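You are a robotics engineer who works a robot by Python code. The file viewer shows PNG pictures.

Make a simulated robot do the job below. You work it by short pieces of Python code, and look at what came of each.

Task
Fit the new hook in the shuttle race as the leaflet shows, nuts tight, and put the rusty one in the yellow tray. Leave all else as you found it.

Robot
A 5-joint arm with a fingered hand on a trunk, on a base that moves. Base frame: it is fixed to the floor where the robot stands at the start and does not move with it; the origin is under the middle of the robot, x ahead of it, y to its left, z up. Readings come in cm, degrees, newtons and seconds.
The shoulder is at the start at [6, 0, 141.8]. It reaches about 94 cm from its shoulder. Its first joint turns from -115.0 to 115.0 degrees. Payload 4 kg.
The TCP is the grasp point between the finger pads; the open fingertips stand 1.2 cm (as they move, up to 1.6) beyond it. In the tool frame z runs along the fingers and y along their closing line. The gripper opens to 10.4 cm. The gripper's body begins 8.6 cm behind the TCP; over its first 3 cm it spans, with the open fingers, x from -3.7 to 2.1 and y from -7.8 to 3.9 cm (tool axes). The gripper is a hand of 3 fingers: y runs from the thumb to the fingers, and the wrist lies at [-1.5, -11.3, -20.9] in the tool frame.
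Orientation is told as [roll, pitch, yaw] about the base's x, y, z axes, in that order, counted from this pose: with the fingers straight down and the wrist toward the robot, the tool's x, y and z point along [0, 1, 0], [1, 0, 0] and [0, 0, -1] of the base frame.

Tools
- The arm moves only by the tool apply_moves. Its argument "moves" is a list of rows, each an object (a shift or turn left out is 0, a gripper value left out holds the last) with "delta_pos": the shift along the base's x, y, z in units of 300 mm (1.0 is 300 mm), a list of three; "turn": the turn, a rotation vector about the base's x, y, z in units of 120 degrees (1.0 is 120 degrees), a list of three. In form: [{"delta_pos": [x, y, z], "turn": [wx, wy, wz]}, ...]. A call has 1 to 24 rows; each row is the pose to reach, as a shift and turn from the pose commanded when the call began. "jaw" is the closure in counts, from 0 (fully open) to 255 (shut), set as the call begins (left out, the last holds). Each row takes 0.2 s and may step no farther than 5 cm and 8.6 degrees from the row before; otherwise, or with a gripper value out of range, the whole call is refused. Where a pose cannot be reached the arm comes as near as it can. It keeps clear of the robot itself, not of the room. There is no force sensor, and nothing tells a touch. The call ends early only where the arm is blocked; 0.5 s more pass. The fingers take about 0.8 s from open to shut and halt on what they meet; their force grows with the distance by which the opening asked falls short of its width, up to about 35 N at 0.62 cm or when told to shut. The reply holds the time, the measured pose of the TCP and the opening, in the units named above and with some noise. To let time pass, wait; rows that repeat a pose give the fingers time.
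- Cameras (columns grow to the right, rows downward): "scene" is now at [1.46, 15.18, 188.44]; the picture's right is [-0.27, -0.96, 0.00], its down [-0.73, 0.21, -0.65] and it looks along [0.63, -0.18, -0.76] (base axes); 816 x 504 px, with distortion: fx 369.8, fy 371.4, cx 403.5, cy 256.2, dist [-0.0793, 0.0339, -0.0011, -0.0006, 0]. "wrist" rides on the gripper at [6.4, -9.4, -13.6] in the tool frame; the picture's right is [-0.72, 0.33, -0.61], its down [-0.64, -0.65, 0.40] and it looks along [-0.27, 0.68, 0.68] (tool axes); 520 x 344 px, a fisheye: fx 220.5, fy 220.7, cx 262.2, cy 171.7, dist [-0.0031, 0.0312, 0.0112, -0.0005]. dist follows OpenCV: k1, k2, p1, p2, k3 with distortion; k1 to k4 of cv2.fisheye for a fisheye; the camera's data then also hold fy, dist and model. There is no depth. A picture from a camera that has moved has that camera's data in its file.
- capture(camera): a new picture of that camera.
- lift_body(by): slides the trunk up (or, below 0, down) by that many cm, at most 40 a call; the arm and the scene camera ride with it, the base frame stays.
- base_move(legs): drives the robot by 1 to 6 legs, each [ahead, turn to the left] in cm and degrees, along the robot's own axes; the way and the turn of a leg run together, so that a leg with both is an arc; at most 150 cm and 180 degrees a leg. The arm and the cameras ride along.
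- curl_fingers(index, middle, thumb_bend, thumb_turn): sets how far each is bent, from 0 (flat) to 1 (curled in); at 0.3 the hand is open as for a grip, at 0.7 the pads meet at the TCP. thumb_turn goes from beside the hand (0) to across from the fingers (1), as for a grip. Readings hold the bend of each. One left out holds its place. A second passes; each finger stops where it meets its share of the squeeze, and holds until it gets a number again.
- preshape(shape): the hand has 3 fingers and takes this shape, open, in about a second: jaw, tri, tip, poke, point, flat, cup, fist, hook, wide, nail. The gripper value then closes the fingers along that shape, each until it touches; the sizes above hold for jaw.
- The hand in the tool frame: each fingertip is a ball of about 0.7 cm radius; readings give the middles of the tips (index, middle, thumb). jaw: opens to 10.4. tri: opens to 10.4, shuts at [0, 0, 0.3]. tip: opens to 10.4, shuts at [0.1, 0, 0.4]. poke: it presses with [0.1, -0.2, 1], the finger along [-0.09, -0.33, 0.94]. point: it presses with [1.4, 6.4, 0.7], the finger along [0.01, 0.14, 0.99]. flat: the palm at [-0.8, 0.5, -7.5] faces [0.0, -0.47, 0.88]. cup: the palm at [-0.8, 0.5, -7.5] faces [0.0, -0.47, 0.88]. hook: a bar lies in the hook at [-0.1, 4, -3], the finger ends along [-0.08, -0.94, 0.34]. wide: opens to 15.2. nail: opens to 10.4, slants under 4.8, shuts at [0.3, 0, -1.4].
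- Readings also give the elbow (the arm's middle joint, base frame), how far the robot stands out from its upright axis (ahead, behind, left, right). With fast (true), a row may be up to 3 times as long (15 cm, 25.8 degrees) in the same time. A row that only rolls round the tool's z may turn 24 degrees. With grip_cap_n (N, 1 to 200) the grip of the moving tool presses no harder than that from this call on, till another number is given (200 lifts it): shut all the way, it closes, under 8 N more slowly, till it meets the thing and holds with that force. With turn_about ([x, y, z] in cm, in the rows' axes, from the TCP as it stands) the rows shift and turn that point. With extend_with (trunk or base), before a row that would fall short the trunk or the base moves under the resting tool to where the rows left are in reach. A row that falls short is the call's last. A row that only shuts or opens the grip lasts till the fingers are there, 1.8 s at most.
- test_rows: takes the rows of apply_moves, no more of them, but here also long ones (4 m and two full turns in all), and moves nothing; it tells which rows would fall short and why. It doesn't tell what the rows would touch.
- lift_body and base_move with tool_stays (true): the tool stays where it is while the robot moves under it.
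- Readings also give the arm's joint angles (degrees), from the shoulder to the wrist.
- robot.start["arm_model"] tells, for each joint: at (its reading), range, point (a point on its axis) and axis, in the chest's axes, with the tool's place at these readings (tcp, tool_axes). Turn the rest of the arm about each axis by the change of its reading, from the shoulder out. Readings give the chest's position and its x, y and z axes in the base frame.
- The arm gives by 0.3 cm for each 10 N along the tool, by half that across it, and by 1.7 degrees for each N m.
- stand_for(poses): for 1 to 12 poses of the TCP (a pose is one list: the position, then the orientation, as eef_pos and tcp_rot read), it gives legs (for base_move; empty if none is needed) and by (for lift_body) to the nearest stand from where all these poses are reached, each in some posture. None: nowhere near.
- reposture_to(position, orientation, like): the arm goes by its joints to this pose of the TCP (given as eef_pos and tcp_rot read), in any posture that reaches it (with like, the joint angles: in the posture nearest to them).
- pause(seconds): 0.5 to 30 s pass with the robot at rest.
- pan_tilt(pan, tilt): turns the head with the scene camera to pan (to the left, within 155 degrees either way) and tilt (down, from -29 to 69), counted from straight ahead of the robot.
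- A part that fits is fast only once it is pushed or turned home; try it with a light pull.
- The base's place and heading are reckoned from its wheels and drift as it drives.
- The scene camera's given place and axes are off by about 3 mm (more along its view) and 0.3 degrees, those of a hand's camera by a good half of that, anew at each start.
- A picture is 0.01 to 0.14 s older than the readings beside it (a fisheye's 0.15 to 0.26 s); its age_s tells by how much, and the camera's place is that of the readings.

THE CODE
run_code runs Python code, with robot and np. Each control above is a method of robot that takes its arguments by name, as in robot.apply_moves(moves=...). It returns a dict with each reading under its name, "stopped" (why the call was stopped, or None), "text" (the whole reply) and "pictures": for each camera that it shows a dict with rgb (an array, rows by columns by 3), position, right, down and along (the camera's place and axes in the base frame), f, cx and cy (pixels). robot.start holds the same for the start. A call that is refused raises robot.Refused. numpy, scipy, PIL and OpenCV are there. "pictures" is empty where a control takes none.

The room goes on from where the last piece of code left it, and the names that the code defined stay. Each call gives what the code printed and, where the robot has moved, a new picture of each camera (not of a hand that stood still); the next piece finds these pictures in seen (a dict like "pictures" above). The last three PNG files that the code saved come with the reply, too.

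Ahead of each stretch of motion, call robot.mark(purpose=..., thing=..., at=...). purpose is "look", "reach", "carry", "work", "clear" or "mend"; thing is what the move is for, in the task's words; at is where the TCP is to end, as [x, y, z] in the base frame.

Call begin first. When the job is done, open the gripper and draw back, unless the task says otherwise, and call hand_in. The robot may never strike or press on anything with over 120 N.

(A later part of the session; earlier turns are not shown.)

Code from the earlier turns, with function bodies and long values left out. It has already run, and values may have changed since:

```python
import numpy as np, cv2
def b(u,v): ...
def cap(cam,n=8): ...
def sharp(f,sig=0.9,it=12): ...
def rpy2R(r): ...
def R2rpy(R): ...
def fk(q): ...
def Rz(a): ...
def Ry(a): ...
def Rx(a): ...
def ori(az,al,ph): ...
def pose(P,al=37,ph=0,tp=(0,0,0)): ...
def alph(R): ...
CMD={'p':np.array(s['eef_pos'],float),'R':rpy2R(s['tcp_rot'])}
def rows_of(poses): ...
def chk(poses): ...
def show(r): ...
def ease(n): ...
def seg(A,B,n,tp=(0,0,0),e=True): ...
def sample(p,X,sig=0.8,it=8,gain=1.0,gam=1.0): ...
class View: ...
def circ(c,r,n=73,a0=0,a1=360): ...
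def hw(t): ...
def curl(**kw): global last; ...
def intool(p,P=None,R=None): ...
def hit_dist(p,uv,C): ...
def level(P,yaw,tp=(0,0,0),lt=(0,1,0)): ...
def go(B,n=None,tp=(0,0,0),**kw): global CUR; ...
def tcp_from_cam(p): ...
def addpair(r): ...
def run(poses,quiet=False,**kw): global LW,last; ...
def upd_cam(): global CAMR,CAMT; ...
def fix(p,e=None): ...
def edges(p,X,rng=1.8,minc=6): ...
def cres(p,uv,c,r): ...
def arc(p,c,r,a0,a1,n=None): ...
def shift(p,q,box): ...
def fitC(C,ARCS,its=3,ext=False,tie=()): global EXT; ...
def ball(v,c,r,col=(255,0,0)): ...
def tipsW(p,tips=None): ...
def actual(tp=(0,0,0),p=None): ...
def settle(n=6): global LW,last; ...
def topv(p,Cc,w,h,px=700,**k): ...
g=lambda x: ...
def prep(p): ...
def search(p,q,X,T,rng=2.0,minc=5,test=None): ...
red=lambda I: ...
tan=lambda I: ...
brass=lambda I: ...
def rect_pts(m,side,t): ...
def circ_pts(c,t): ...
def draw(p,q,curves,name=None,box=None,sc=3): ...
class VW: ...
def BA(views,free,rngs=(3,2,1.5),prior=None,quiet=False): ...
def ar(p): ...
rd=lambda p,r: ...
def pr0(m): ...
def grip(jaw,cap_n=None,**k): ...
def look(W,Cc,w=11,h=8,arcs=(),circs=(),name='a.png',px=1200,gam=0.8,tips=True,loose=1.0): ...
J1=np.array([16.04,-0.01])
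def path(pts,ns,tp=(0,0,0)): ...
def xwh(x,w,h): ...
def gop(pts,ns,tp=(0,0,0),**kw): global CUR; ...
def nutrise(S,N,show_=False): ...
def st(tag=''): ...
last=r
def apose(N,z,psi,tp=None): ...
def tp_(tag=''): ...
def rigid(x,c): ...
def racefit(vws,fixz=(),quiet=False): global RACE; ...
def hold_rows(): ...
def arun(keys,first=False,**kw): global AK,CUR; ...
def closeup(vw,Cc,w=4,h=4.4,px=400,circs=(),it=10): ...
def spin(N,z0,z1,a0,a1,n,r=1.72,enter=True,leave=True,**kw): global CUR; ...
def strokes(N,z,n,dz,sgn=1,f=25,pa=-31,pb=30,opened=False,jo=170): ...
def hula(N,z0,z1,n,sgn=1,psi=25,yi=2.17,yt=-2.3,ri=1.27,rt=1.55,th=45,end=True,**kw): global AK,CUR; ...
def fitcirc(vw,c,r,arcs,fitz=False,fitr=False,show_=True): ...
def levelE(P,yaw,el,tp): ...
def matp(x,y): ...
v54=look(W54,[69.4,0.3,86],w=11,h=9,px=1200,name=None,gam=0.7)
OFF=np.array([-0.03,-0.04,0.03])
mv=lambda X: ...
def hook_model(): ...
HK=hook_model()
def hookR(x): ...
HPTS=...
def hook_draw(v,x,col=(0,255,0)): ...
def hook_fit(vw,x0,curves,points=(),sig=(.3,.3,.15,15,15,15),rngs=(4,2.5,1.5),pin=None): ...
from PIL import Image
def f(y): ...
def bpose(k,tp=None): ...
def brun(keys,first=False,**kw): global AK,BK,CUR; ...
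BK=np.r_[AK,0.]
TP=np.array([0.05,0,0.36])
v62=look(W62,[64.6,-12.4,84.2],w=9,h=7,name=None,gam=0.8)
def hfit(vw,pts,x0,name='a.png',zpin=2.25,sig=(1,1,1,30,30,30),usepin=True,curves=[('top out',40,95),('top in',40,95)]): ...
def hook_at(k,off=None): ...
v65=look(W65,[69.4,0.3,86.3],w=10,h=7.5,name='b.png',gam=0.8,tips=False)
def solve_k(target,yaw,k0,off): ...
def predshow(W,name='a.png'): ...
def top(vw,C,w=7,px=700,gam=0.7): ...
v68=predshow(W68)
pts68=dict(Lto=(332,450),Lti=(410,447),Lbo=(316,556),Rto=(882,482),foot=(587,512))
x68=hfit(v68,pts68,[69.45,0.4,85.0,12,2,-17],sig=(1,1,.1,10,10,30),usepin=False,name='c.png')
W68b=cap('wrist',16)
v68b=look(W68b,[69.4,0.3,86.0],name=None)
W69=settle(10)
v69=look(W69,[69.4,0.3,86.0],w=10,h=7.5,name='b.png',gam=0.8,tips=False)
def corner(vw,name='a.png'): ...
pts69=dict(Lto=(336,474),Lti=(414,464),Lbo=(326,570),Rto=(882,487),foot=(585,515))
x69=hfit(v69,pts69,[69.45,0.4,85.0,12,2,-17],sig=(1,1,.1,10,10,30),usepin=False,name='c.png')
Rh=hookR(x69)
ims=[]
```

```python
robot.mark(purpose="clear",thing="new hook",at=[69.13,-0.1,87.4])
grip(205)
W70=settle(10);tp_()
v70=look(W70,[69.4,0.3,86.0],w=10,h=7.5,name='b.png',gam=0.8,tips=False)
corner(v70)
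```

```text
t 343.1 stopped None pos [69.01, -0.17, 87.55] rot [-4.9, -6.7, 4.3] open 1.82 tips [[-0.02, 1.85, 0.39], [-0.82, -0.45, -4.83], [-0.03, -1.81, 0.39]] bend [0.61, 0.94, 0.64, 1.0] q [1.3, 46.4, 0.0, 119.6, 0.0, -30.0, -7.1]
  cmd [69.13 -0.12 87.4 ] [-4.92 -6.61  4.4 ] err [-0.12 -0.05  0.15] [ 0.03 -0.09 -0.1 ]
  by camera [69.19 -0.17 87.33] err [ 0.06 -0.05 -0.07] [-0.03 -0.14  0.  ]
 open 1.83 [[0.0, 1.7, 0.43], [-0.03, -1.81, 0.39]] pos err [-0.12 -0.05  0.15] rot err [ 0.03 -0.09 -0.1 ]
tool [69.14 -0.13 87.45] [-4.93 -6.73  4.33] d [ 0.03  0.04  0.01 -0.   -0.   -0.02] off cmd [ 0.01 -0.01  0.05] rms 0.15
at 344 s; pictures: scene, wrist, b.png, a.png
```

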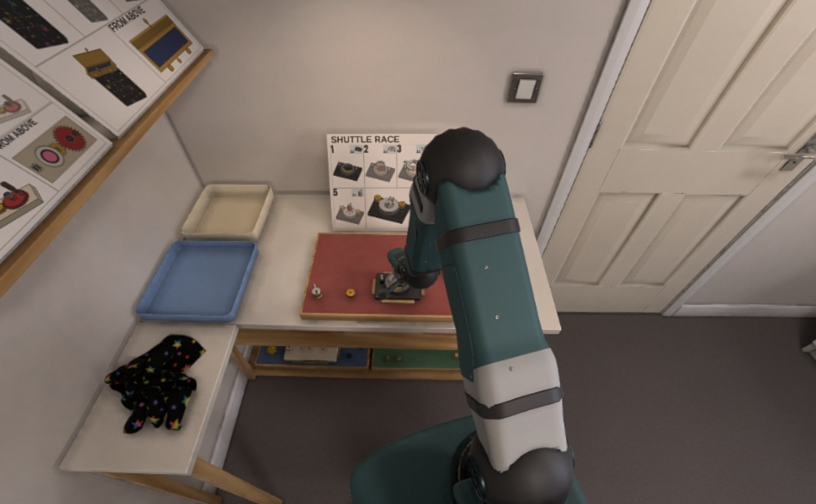

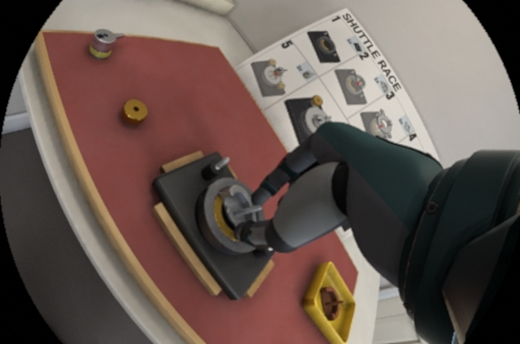

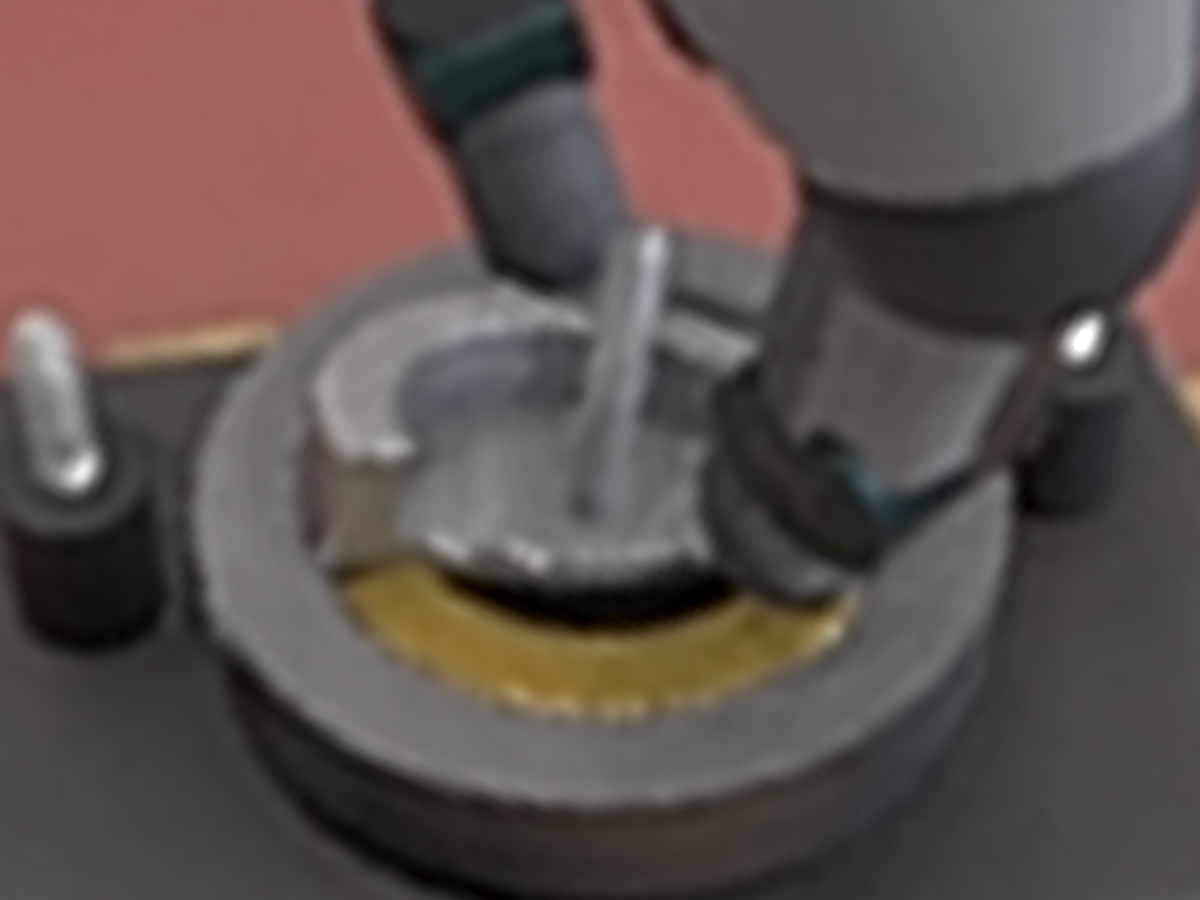

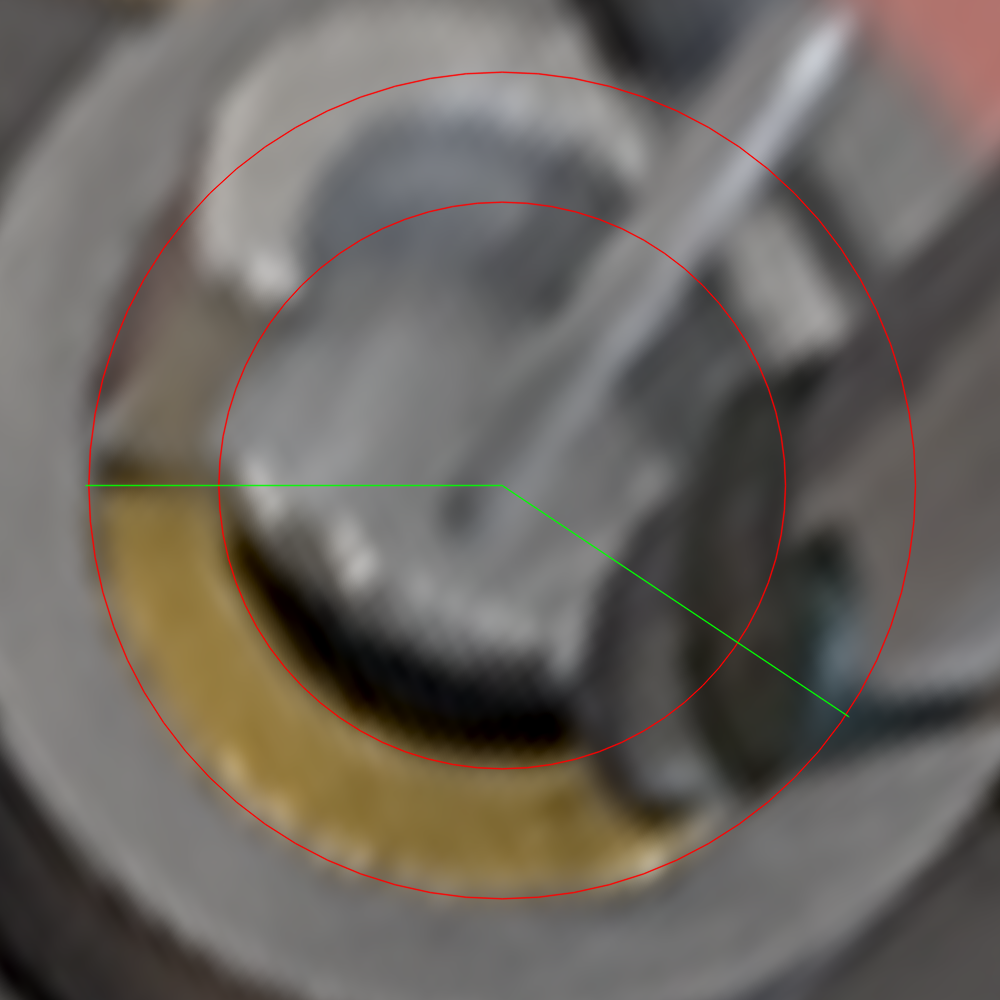

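```python
pts70=dict(Lto=(338,468),Lti=(416,460),Lbo=(328,568),top=(645,228),foot=(590,510))
x70=hfit(v70,pts70,[69.5,0.45,84.97,14,1,-15],sig=(1,1,.06,10,10,30),usepin=False,name='c.png',curves=[('top out',20,90),('top in',20,90),('top in',-30,-15)])
Rh=hookR(x70)
for n in ['Lto','Lti','Lbo','Rbo','Rto','top']:
    X=Rh@HPTS[n]+x70[:3];d=X[:2]-[69.39,0.29];print(n,X,np.hypot(*d),np.degrees(np.arctan2(d[1],d[0])))
P70,R70=v70.tool()
for t in last['fingertips']: print(P70+R70@t)
```

```text
hook [69.44, 0.42, 84.98, 13.91, 7.38, -13.58] +- [0.09, 0.06, 0.06, 1.99, 2.65, 2.49] med 0.25
hook [69.48, 0.5, 84.98, 16.05, 7.97, -9.72] +- [0.06, 0.04, 0.06, 1.02, 1.04, 1.42] med 0.35
pinch [69.13 -0.18 87.04] in hook [-0.62 -0.2   2.09] axis in tool [-0.36  0.23 -0.9 ] lowest 84.26888402464692
Lto [69.59  2.49 86.69] 2.2098580453276364 84.91501425862617
Lti [69.6   1.85 86.51] 1.5722690762015672 82.34846686676168
Lbo [69.44  2.79 85.66] 2.5020310380828583 88.93054182991575
Rbo [68.57 -1.65 84.49] 2.1102534442082774 -112.98585049644792
Rto [68.72 -1.95 85.53] 2.3424652755029944 -106.74500286610233
top [69.88 -0.29 87.71] 0.7568079720909251 -50.02938643870838
[70.87 -0.04 87.22]
[68.32 -0.76 92.18]
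[67.39 -0.33 86.86]
at 344 s; pictures: c.png
```

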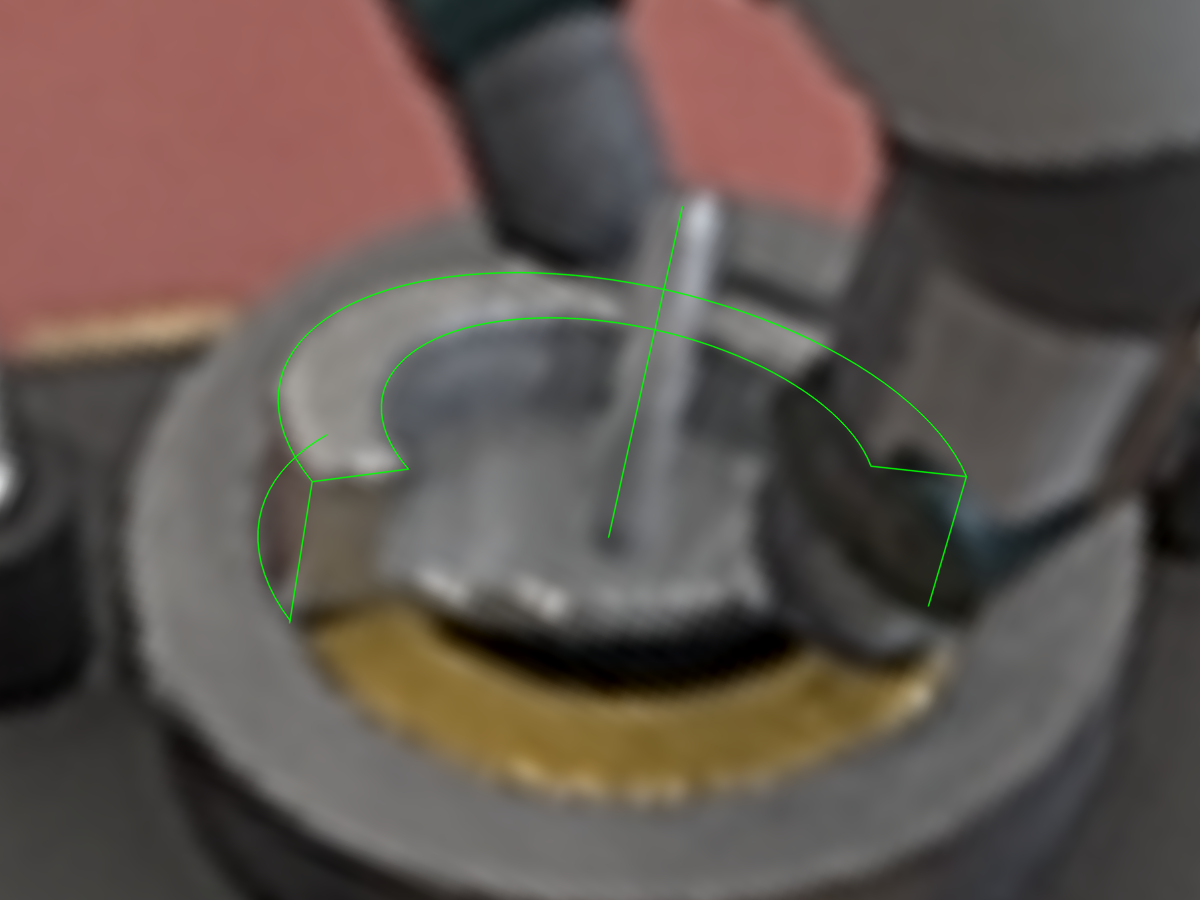

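```python
TT=np.array(last['fingertips'][2]);off=P70-CMD['p']
def k_for(X,tp,psi,el,off):
    k=np.r_[X,psi,el].astype(float)
    for i in range(4):
        P,o=bpose(k);p,R=pose(P,*o,TP);k[:3]+=X-(p+off+R@tp)
    return k
ka=k_for(np.array([68.65,2.25,86.85]),TT,2,9,off);kb=k_for(np.array([69.3,2.2,86.8]),TT,2,9,off);print(ka,kb)
robot.mark(purpose="work",thing="new hook",at=[kb[0],kb[1],kb[2]+.35])
brun([(BK[:2]+[0.3,0.6],BK[2]+0.6,3.5,8,2),(ka[:2]+[-0.1,-0.3],ka[2]+0.45,2,9,2),(ka[:2],ka[2],2,9,1),(kb[:2],kb[2],2,9,4)])
W71=settle(10);tp_()
v71=look(W71,[69.4,0.8,86.0],w=10,h=7.5,name='b.png',gam=0.8,tips=False)
```

```text
[70.38  2.46 87.14  2.    9.  ] [71.03  2.41 87.09  2.    9.  ]
t 345.8 stopped None pos [70.78, 2.44, 87.55] rot [-3.5, -9.1, 5.1] open 2.21 tips [[0.0, 1.7, 0.43], [-0.98, -0.3, -4.73], [-0.05, -2.16, 0.25]] bend [0.61, 0.93, 0.6, 1.0] q [-1.2, 48.1, 0.0, 117.2, 0.0, -31.6, -4.8]
  cmd [71.01  2.42 87.42] [-3.47 -8.98  5.1 ] err [-0.23  0.02  0.13] [-0.02 -0.12 -0.01]
  by camera [70.81  2.41 87.55] err [-0.2  -0.    0.14] [ 0.01 -0.24  0.  ]
 open 2.05 [[0.0, 1.7, 0.43], [-0.05, -2.07, 0.32]] pos err [-0.25 -0.01  0.15] rot err [-0.02 -0.12 -0.01]
tool [70.9   2.43 87.5 ] [-3.54 -9.16  5.1 ] d [ 0.12  0.03 -0.07 -0.04 -0.02  0.  ] off cmd [-0.11  0.01  0.09] rms 0.24
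at 346 s; pictures: scene, wrist, b.png
```

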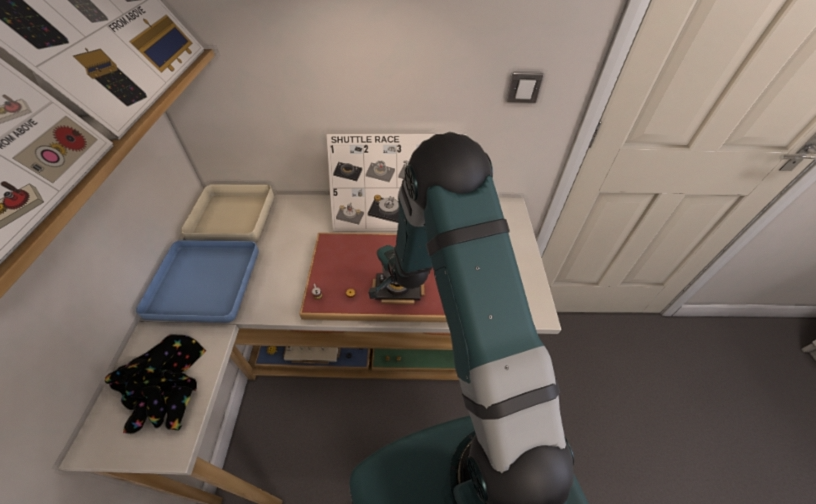

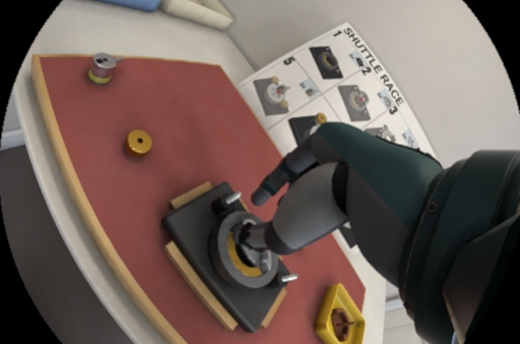

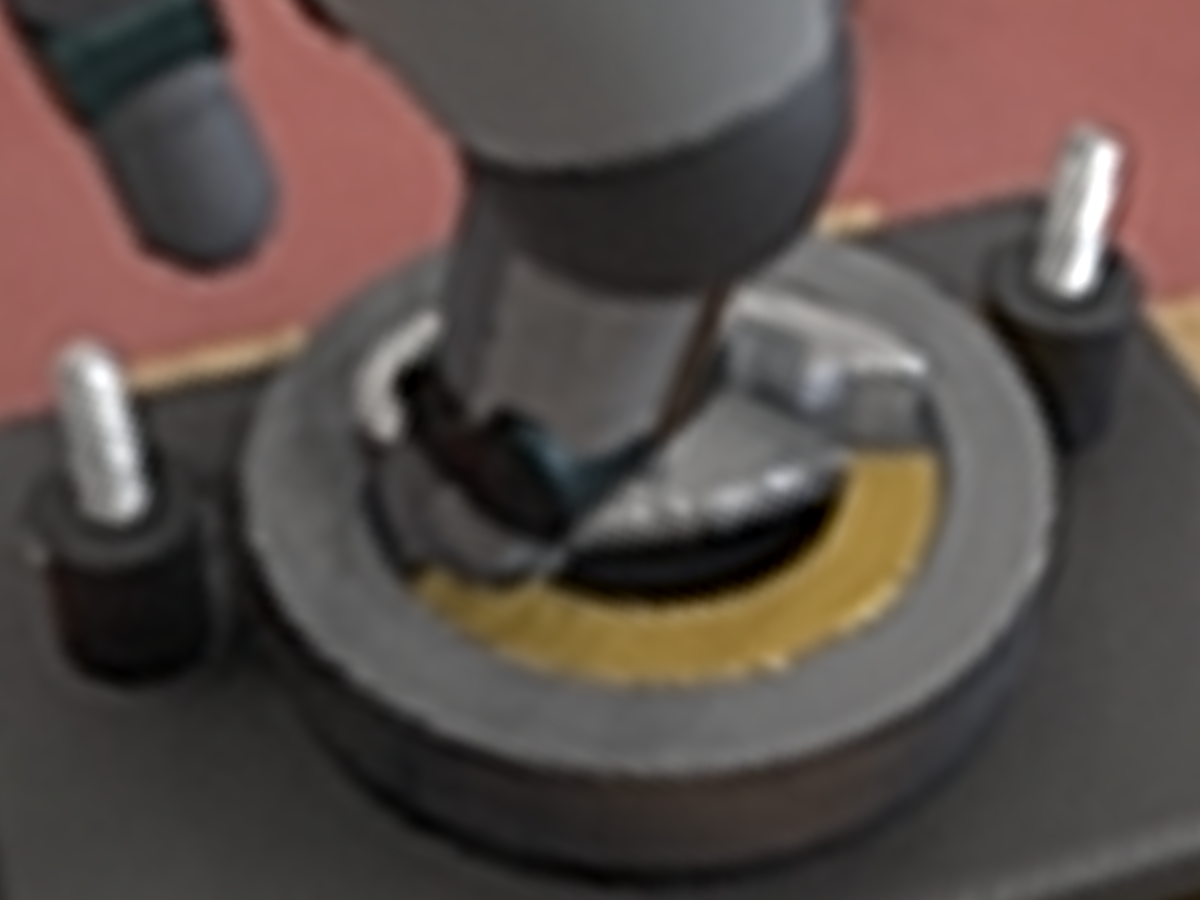

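```python
robot.mark(purpose="clear",thing="new hook",at=[69.4,0.3,89.5])
brun([(BK[:2]+[-0.6,0],BK[2]+0.1,2,9,2),(BK[:2]+[-0.9,-0.2],BK[2]+1.7,2,8.5,2),((69.4,0.3),89.2,2,7.5,3)])
W72=settle(10);tp_()
v72=look(W72,[69.4,0.3,86.0],w=10,h=7.5,name='b.png',gam=0.8,tips=False)
corner(v72)
```

```text
t 348.3 stopped None pos [69.35, 0.13, 89.56] rot [-3.6, -7.6, 3.0] open 1.98 tips [[0.0, 1.7, 0.43], [-0.98, -0.3, -4.73], [0.08, -1.71, 0.31]] bend [0.61, 0.93, 0.62, 1.0] q [1.1, 43.2, 0.0, 120.8, 0.0, -28.6, -5.0]
  cmd [69.38  0.31 89.53] [-3.32 -7.49  2.81] err [-0.03 -0.18  0.03] [-0.27 -0.13  0.15]
  by camera [69.43  0.14 89.58] err [ 0.05 -0.17  0.05] [-0.31 -0.08  0.29]
 open 1.98 [[0.0, 1.7, 0.43], [0.08, -1.71, 0.31]] pos err [-0.04 -0.2   0.04] rot err [-0.27 -0.13  0.15]
tool [69.37  0.25 89.57] [-3.6  -7.59  3.05] d [-0.01  0.13 -0.02  0.02 -0.   -0.02] off cmd [-0.01 -0.06  0.04] rms 0.13
at 349 s; pictures: scene, wrist, b.png, a.png
```

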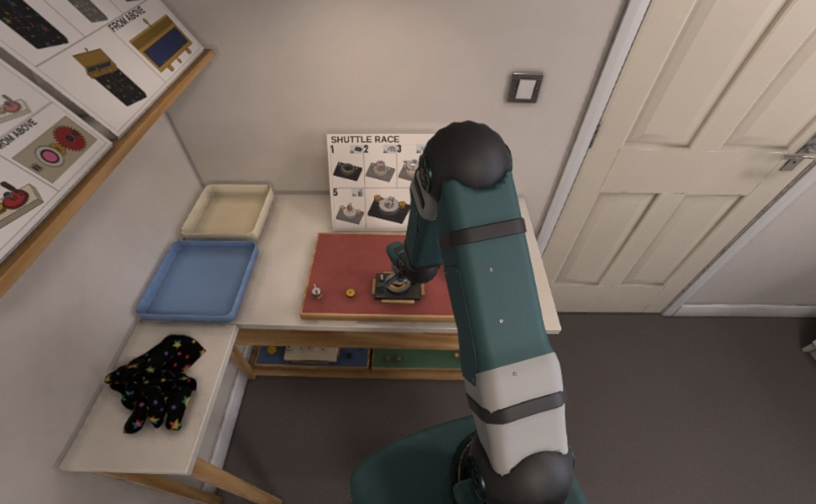

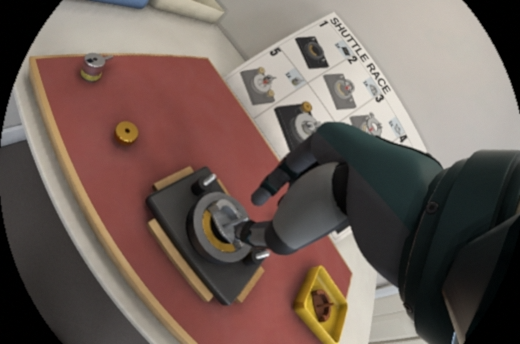

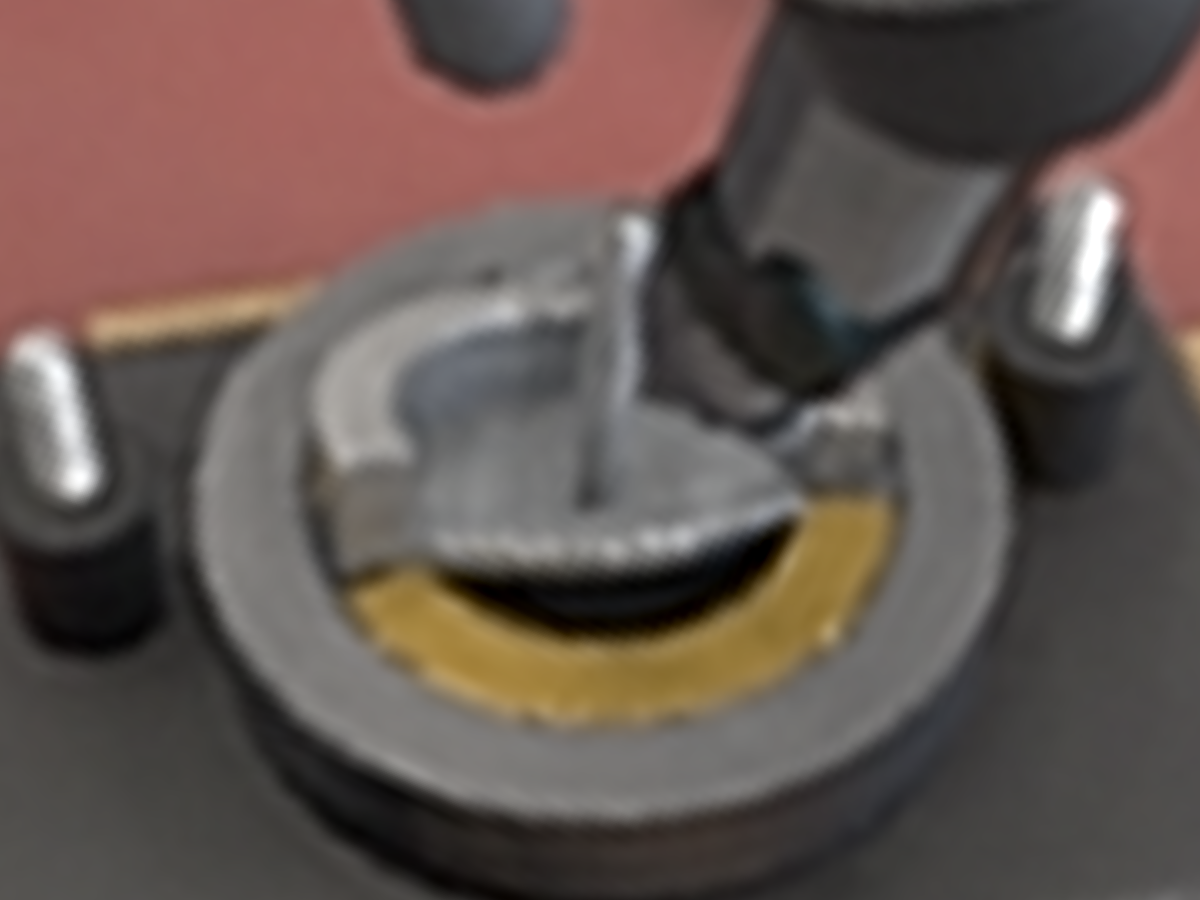

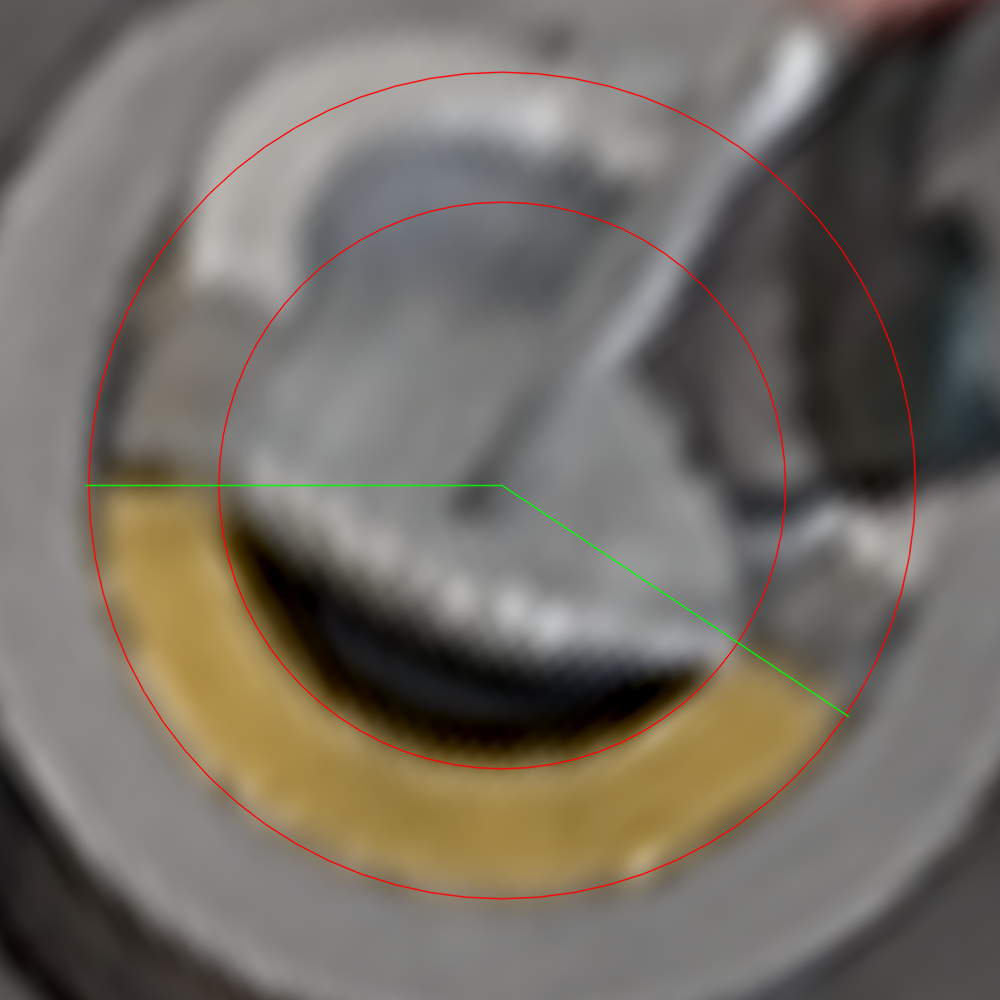

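```python
pts72=dict(Lto=(333,477),Lti=(416,463),Lbo=(343,580),Rto=(890,432),top=(625,213),foot=(592,492))
x72=hfit(v72,pts72,[69.4,0.35,85.1,8,12,-15],sig=(1,1,.3,10,10,30),usepin=False,name='c.png',curves=[('top out',50,90),('top in',20,90)])
Rh=hookR(x72)
for n in ['Lto','Lti','Lbo','Rbo','Rto','top']:
    X=Rh@HPTS[n]+x72[:3];d=X[:2]-[69.39,0.29];print(n,X,np.hypot(*d),np.degrees(np.arctan2(d[1],d[0])))
for a in (90,60,30,0,-30,-60,-90):
    X=Rh@HK['bot out'](np.array([a*1.]))[0][0]+x72[:3];Y=Rh@HK['top out'](np.array([a*1.]))[0][0]+x72[:3];print(a,X,np.hypot(*(X[:2]-[69.39,0.29])).round(2),Y,np.hypot(*(Y[:2]-[69.39,0.29])).round(2))
for vw,n in ((v62,'a.png'),):
    v=View(vw.pic(),[64.39,-12.4,82.98],6,h=6,px=1000,mode='top',gam=0.8)
    for r_ in (1.7,2.39): v.line(circ([64.39,-12.4,82.98],r_),(255,0,0))
    for a in (90,-123.7): v.line(np.array([[64.39,-12.4,82.98],[64.39+2.5*np.cos(np.radians(a)),-12.4+2.5*np.sin(np.radians(a)),82.98]]))
    v.save(n)
```

```text
hook [69.32, 0.38, 85.15, 11.0, 11.84, -15.19] +- [0.18, 0.12, 0.23, 2.13, 3.04, 2.79] med 0.57
hook [69.27, 0.49, 85.26, 13.96, 13.07, -11.21] +- [0.16, 0.07, 0.19, 1.43, 1.55, 1.92] med 0.57
pinch [69.42  0.27 89.2 ] in hook [-0.87  0.57  3.8 ] axis in tool [-0.31  0.33 -0.89] lowest 84.50026533660258
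Lto [69.55  2.55 86.87] 2.264945742455433 86.05643345974826
Lti [69.54  1.9  86.71] 1.6162474543208933 84.80527632982384
Lbo [69.3   2.81 85.84] 2.5218413804564723 92.00726165523339
Rbo [68.29 -1.67 84.95] 2.2442696871753336 -119.35046008850267
Rto [68.53 -1.93 85.98] 2.3763982584276757 -111.11121891561815
top [69.91 -0.19 87.97] 0.7081626198354949 -42.930472146386734
90 [69.79  2.78 85.74] 2.52 [70.03  2.52 86.75] 2.32
60 [70.86  2.28 85.36] 2.47 [71.1   2.02 86.37] 2.43
30 [71.5   1.3  84.96] 2.34 [71.74  1.04 85.97] 2.46
0 [71.54  0.1  84.65] 2.16 [71.78 -0.16 85.66] 2.43
-30 [70.98 -0.99 84.5 ] 2.04 [71.22 -1.25 85.52] 2.39
-60 [69.96 -1.69 84.57] 2.06 [70.2  -1.94 85.58] 2.38
-90 [68.76 -1.8  84.83] 2.19 [68.99 -2.06 85.84] 2.38
at 349 s; pictures: c.png, a.png
```

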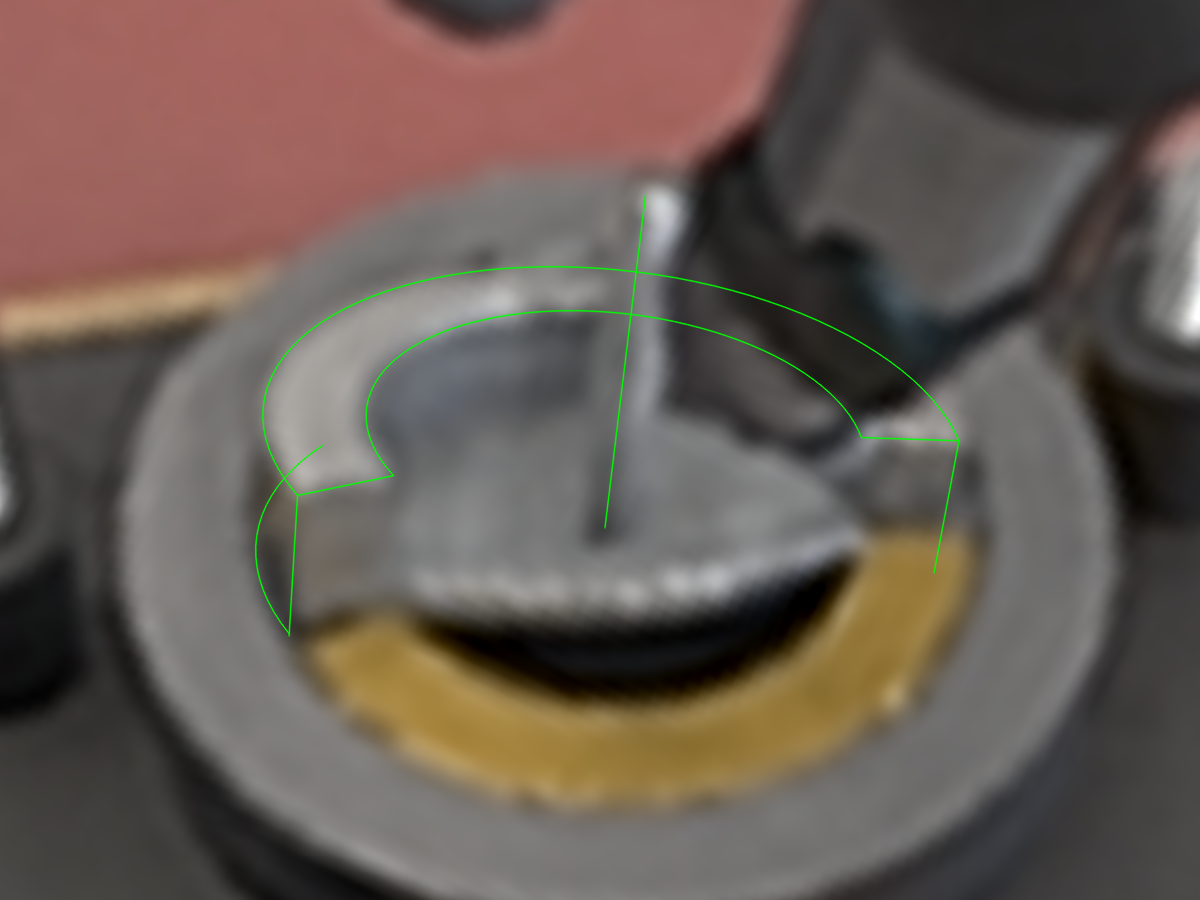

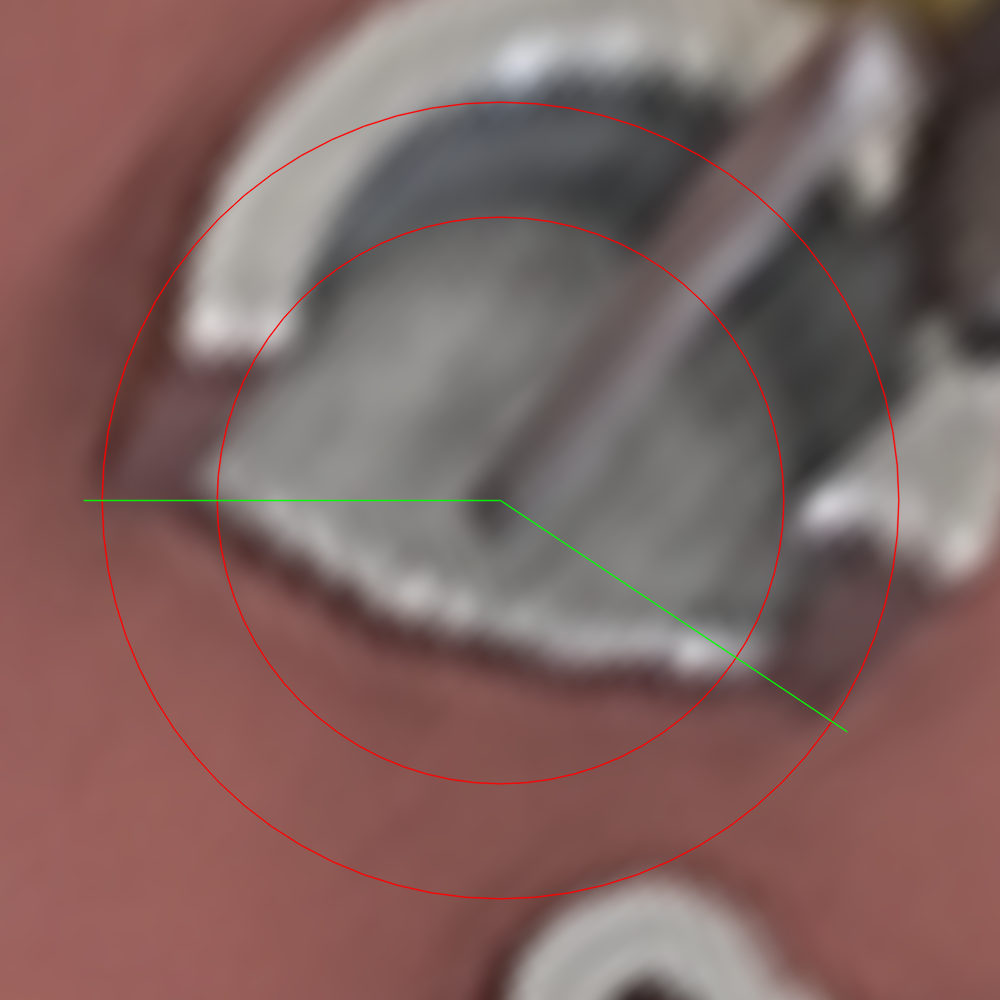

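```python
PG=np.array([69.72,-0.02,87.3])
robot.mark(purpose="mend",thing="new hook",at=[PG[0],PG[1],PG[2]+.35])
brun([(PG[:2],PG[2],3,-3,3)])
grip(255,6);tp_('shut')
robot.mark(purpose="mend",thing="new hook",at=[70.0,-0.3,89.2])
brun([(PG[:2]+[-0.1,0],PG[2]+0.45,3,0,2),(PG[:2]+[-0.2,-0.05],PG[2]+1.1,3,5,2),((70.1,-0.4),88.85,3,7,2)])
W73=settle(10);tp_()
v73=look(W73,[70,0.1,86.8],w=10,h=7.5,name='b.png',gam=0.8,tips=False)
```

```text
t 349.8 stopped None pos [69.7, 0.05, 87.67] rot [-2.9, 3.0, 2.9] open 1.98 tips [[0.0, 1.7, 0.43], [-0.98, -0.3, -4.73], [0.08, -1.71, 0.31]] bend [0.61, 0.93, 0.62, 1.0] q [1.3, 45.8, 0.0, 112.5, 0.0, -12.5, -5.2]
  cmd [69.77 -0.01 87.63] [-2.91  3.    2.88] err [-0.07  0.06  0.04] [0.01 0.   0.02]
  by camera [69.73 -0.03 87.57] err [-0.04 -0.02 -0.06] [-0.02  0.13  0.03]
t 351.3 stopped None pos [69.68, 0.04, 87.69] rot [-2.9, 3.0, 2.9] open 0.01 tips [[0.16, 0.23, 0.32], [-0.95, -0.31, -5.1], [-0.02, -1.21, 0.35]] bend [0.7, 0.96, 0.67, 1.0] q [1.3, 45.8, 0.0, 112.6, 0.0, -12.5, -5.2]
  cmd [69.77 -0.01 87.63] [-2.91  3.    2.88] err [-0.09  0.05  0.06] [0.01 0.   0.02]
  by camera [69.71 -0.03 87.59] err [-0.06 -0.02 -0.04] [-0.03  0.04  0.04]
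shut open 0.01 [[0.16, 0.23, 0.32], [-0.02, -1.21, 0.35]] pos err [-0.09  0.05  0.06] rot err [0.01 0.   0.02]
t 353.0 stopped None pos [70.03, -0.52, 89.24] rot [-4.4, -7.3, 3.2] open 0.01 tips [[0.23, 0.55, 0.34], [-0.9, -0.24, -5.85], [0.06, -1.09, 0.31]] bend [0.7, 1.0, 0.69, 1.0] q [1.7, 44.3, 0.0, 118.9, 0.0, -27.5, -6.1]
  cmd [70.09 -0.39 89.18] [-4.14 -6.98  3.13] err [-0.06 -0.13  0.06] [-0.24 -0.33  0.03]
  by camera [70.08 -0.53 89.11] err [-0.01 -0.14 -0.07] [-0.2  -0.21  0.19]
 open 0.01 [[0.23, 0.55, 0.34], [0.06, -1.09, 0.31]] pos err [-0.07 -0.13  0.02] rot err [-0.24 -0.33  0.03]
tool [70.13 -0.46 89.15] [-4.37 -7.25  3.26] d [ 0.08  0.07  0.01  0.01 -0.01 -0.01] off cmd [ 0.04 -0.07 -0.03] rms 0.16
at 353 s; pictures: scene, wrist, b.png
```

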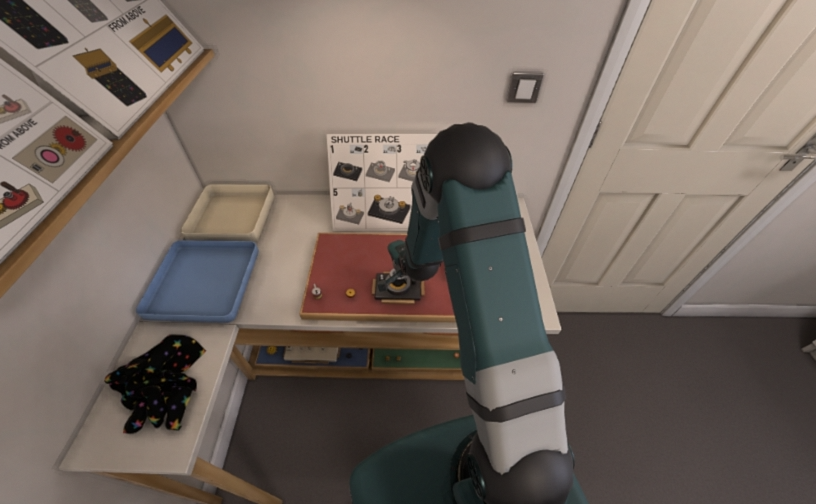

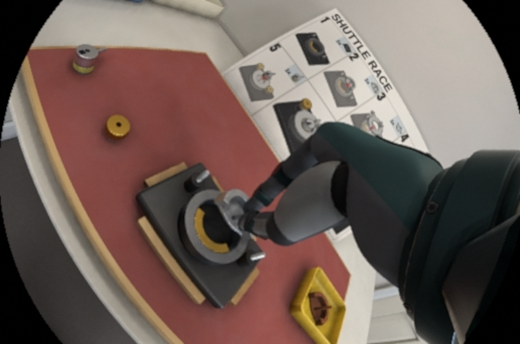

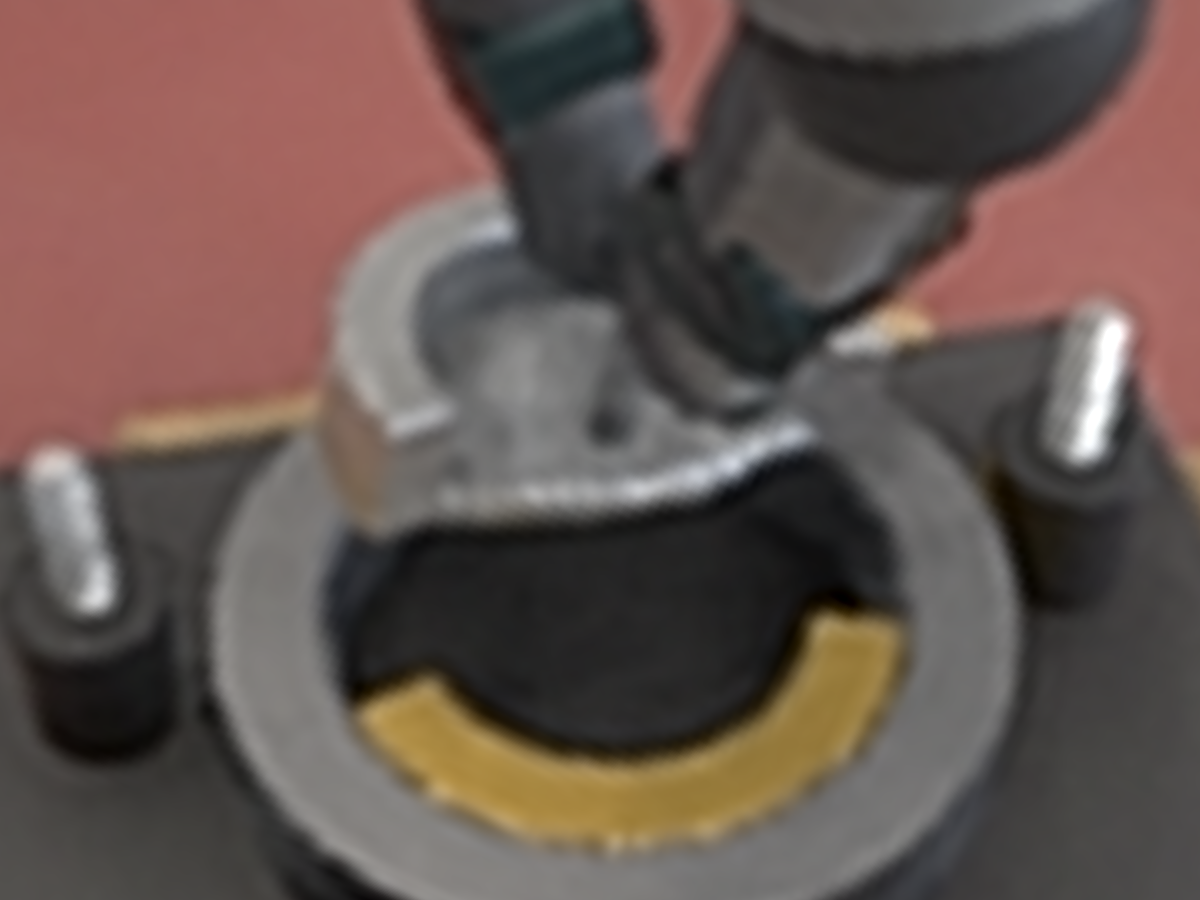

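```python
pts73=dict(Lto=(388,443),Lti=(458,418),Lbo=(380,540),Rto=(892,350),foot=(606,418))
x73=hfit(v73,pts73,[70,0.1,86.6,10,0,-5],sig=(1,1,1,20,10,30),usepin=True,name='c.png',curves=[('top out',20,90),('top in',20,90),('bot out',50,95)])
```

```text
hook [70.22, -0.0, 86.62, 12.33, -4.39, -2.03] +- [0.08, 0.05, 0.07, 1.21, 2.92, 1.17] med 0.25
hook [70.18, 0.0, 86.59, 12.28, 0.15, -1.0] +- [0.06, 0.03, 0.06, 0.92, 1.34, 1.11] med 0.49
pinch [69.89 -0.35 88.78] in hook [-0.29  0.12  2.22] axis in tool [-0.29  0.11 -0.95] lowest 86.10202013119283
at 353 s; pictures: c.png
```

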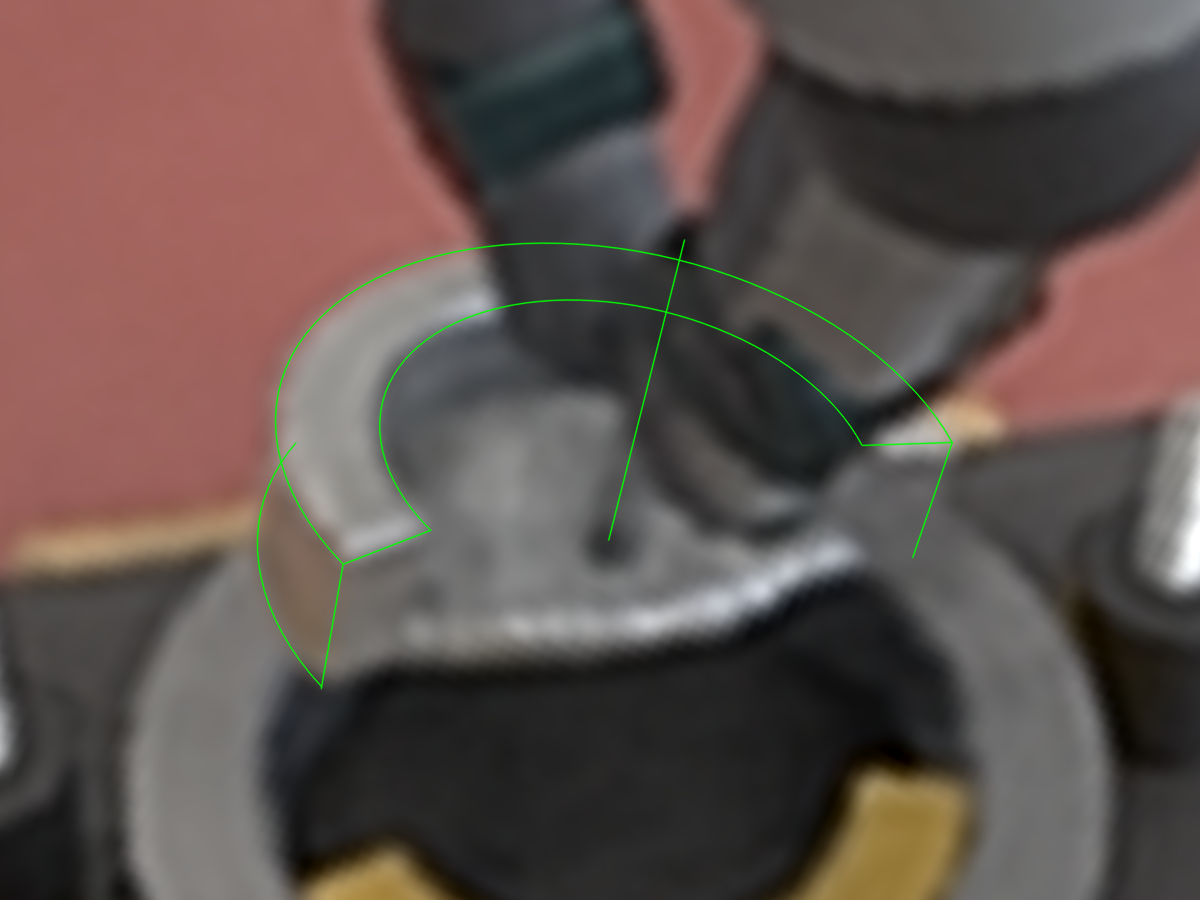

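```python
P73,R73=v73.tool();Rh=hookR(x73);Q=x73[:3]+Rh@[0,0,2.22];Qt=R73.T@(Q-P73);print(Q,Qt)
def setTP(tp):
    global TP,BK
    TP=np.array(tp,float);X=CMD['p']+CMD['R']@TP+OFF;e=np.radians(BK[4]);l=CMD['R']@np.array([0,np.cos(e),np.sin(e)])
    a=np.degrees(np.arctan2(*((X-OFF)[:2]-J1)[::-1]));BK=np.r_[X,np.degrees(np.arctan2(l[1],l[0]))-a,BK[4]]
    P,o=bpose(BK);print('check',pose(P,*o,TP)[0]-CMD['p'])
setTP(Qt);print(BK)
d=BK[:3]-Q   # command minus truth
C1=np.array([70.45,-0.2])
robot.mark(purpose="work",thing="new hook",at=[70.4,-0.2,88.3])
brun([(C1+[0,-0.47]+d[:2],Q[2]-0.37+d[2],3,7,2),(C1+d[:2],87.92+d[2],2,7,3),(C1+d[:2],87.90+d[2],-13.0,7,4),(C1+d[:2],88.15+d[2],-13.0,7,1)])
W74=settle(10);tp_()
v74=look(W74,[70,0.1,86.5],w=10,h=7.5,name='b.png',gam=0.8,tips=False)
```

```text
[70.19 -0.47 88.76] [0.02 0.01 0.39]
check [0. 0. 0.]
[70.12 -0.44 88.82  3.04  7.  ]
t 355.8 stopped None pos [70.4, -0.33, 88.61] rot [10.2, -7.0, -14.5] open 0.01 tips [[0.13, 0.54, 0.54], [-0.9, -0.24, -5.85], [-0.02, -0.9, 0.12]] bend [0.67, 1.0, 0.68, 1.0] q [2.8, 46.0, 0.0, 119.2, 0.0, -30.3, 14.6]
  cmd [70.33 -0.2  88.56] [ 10.32  -6.89 -14.38] err [ 0.07 -0.13  0.05] [-0.15 -0.08 -0.14]
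  by camera [70.24 -0.26 88.56] err [-0.1  -0.07  0.  ] [-0.02 -0.18 -0.03]
 open 0.01 [[0.13, 0.54, 0.54], [-0.02, -0.9, 0.12]] pos err [ 0.07 -0.14  0.04] rot err [-0.15 -0.08 -0.14]
tool [70.37 -0.2  88.59] [ 10.27  -7.03 -14.39] d [ 0.05  0.1   0.02  0.03 -0.01  0.04] off cmd [ 0.04 -0.01  0.03] rms 0.13
at 356 s; pictures: scene, wrist, b.png
```

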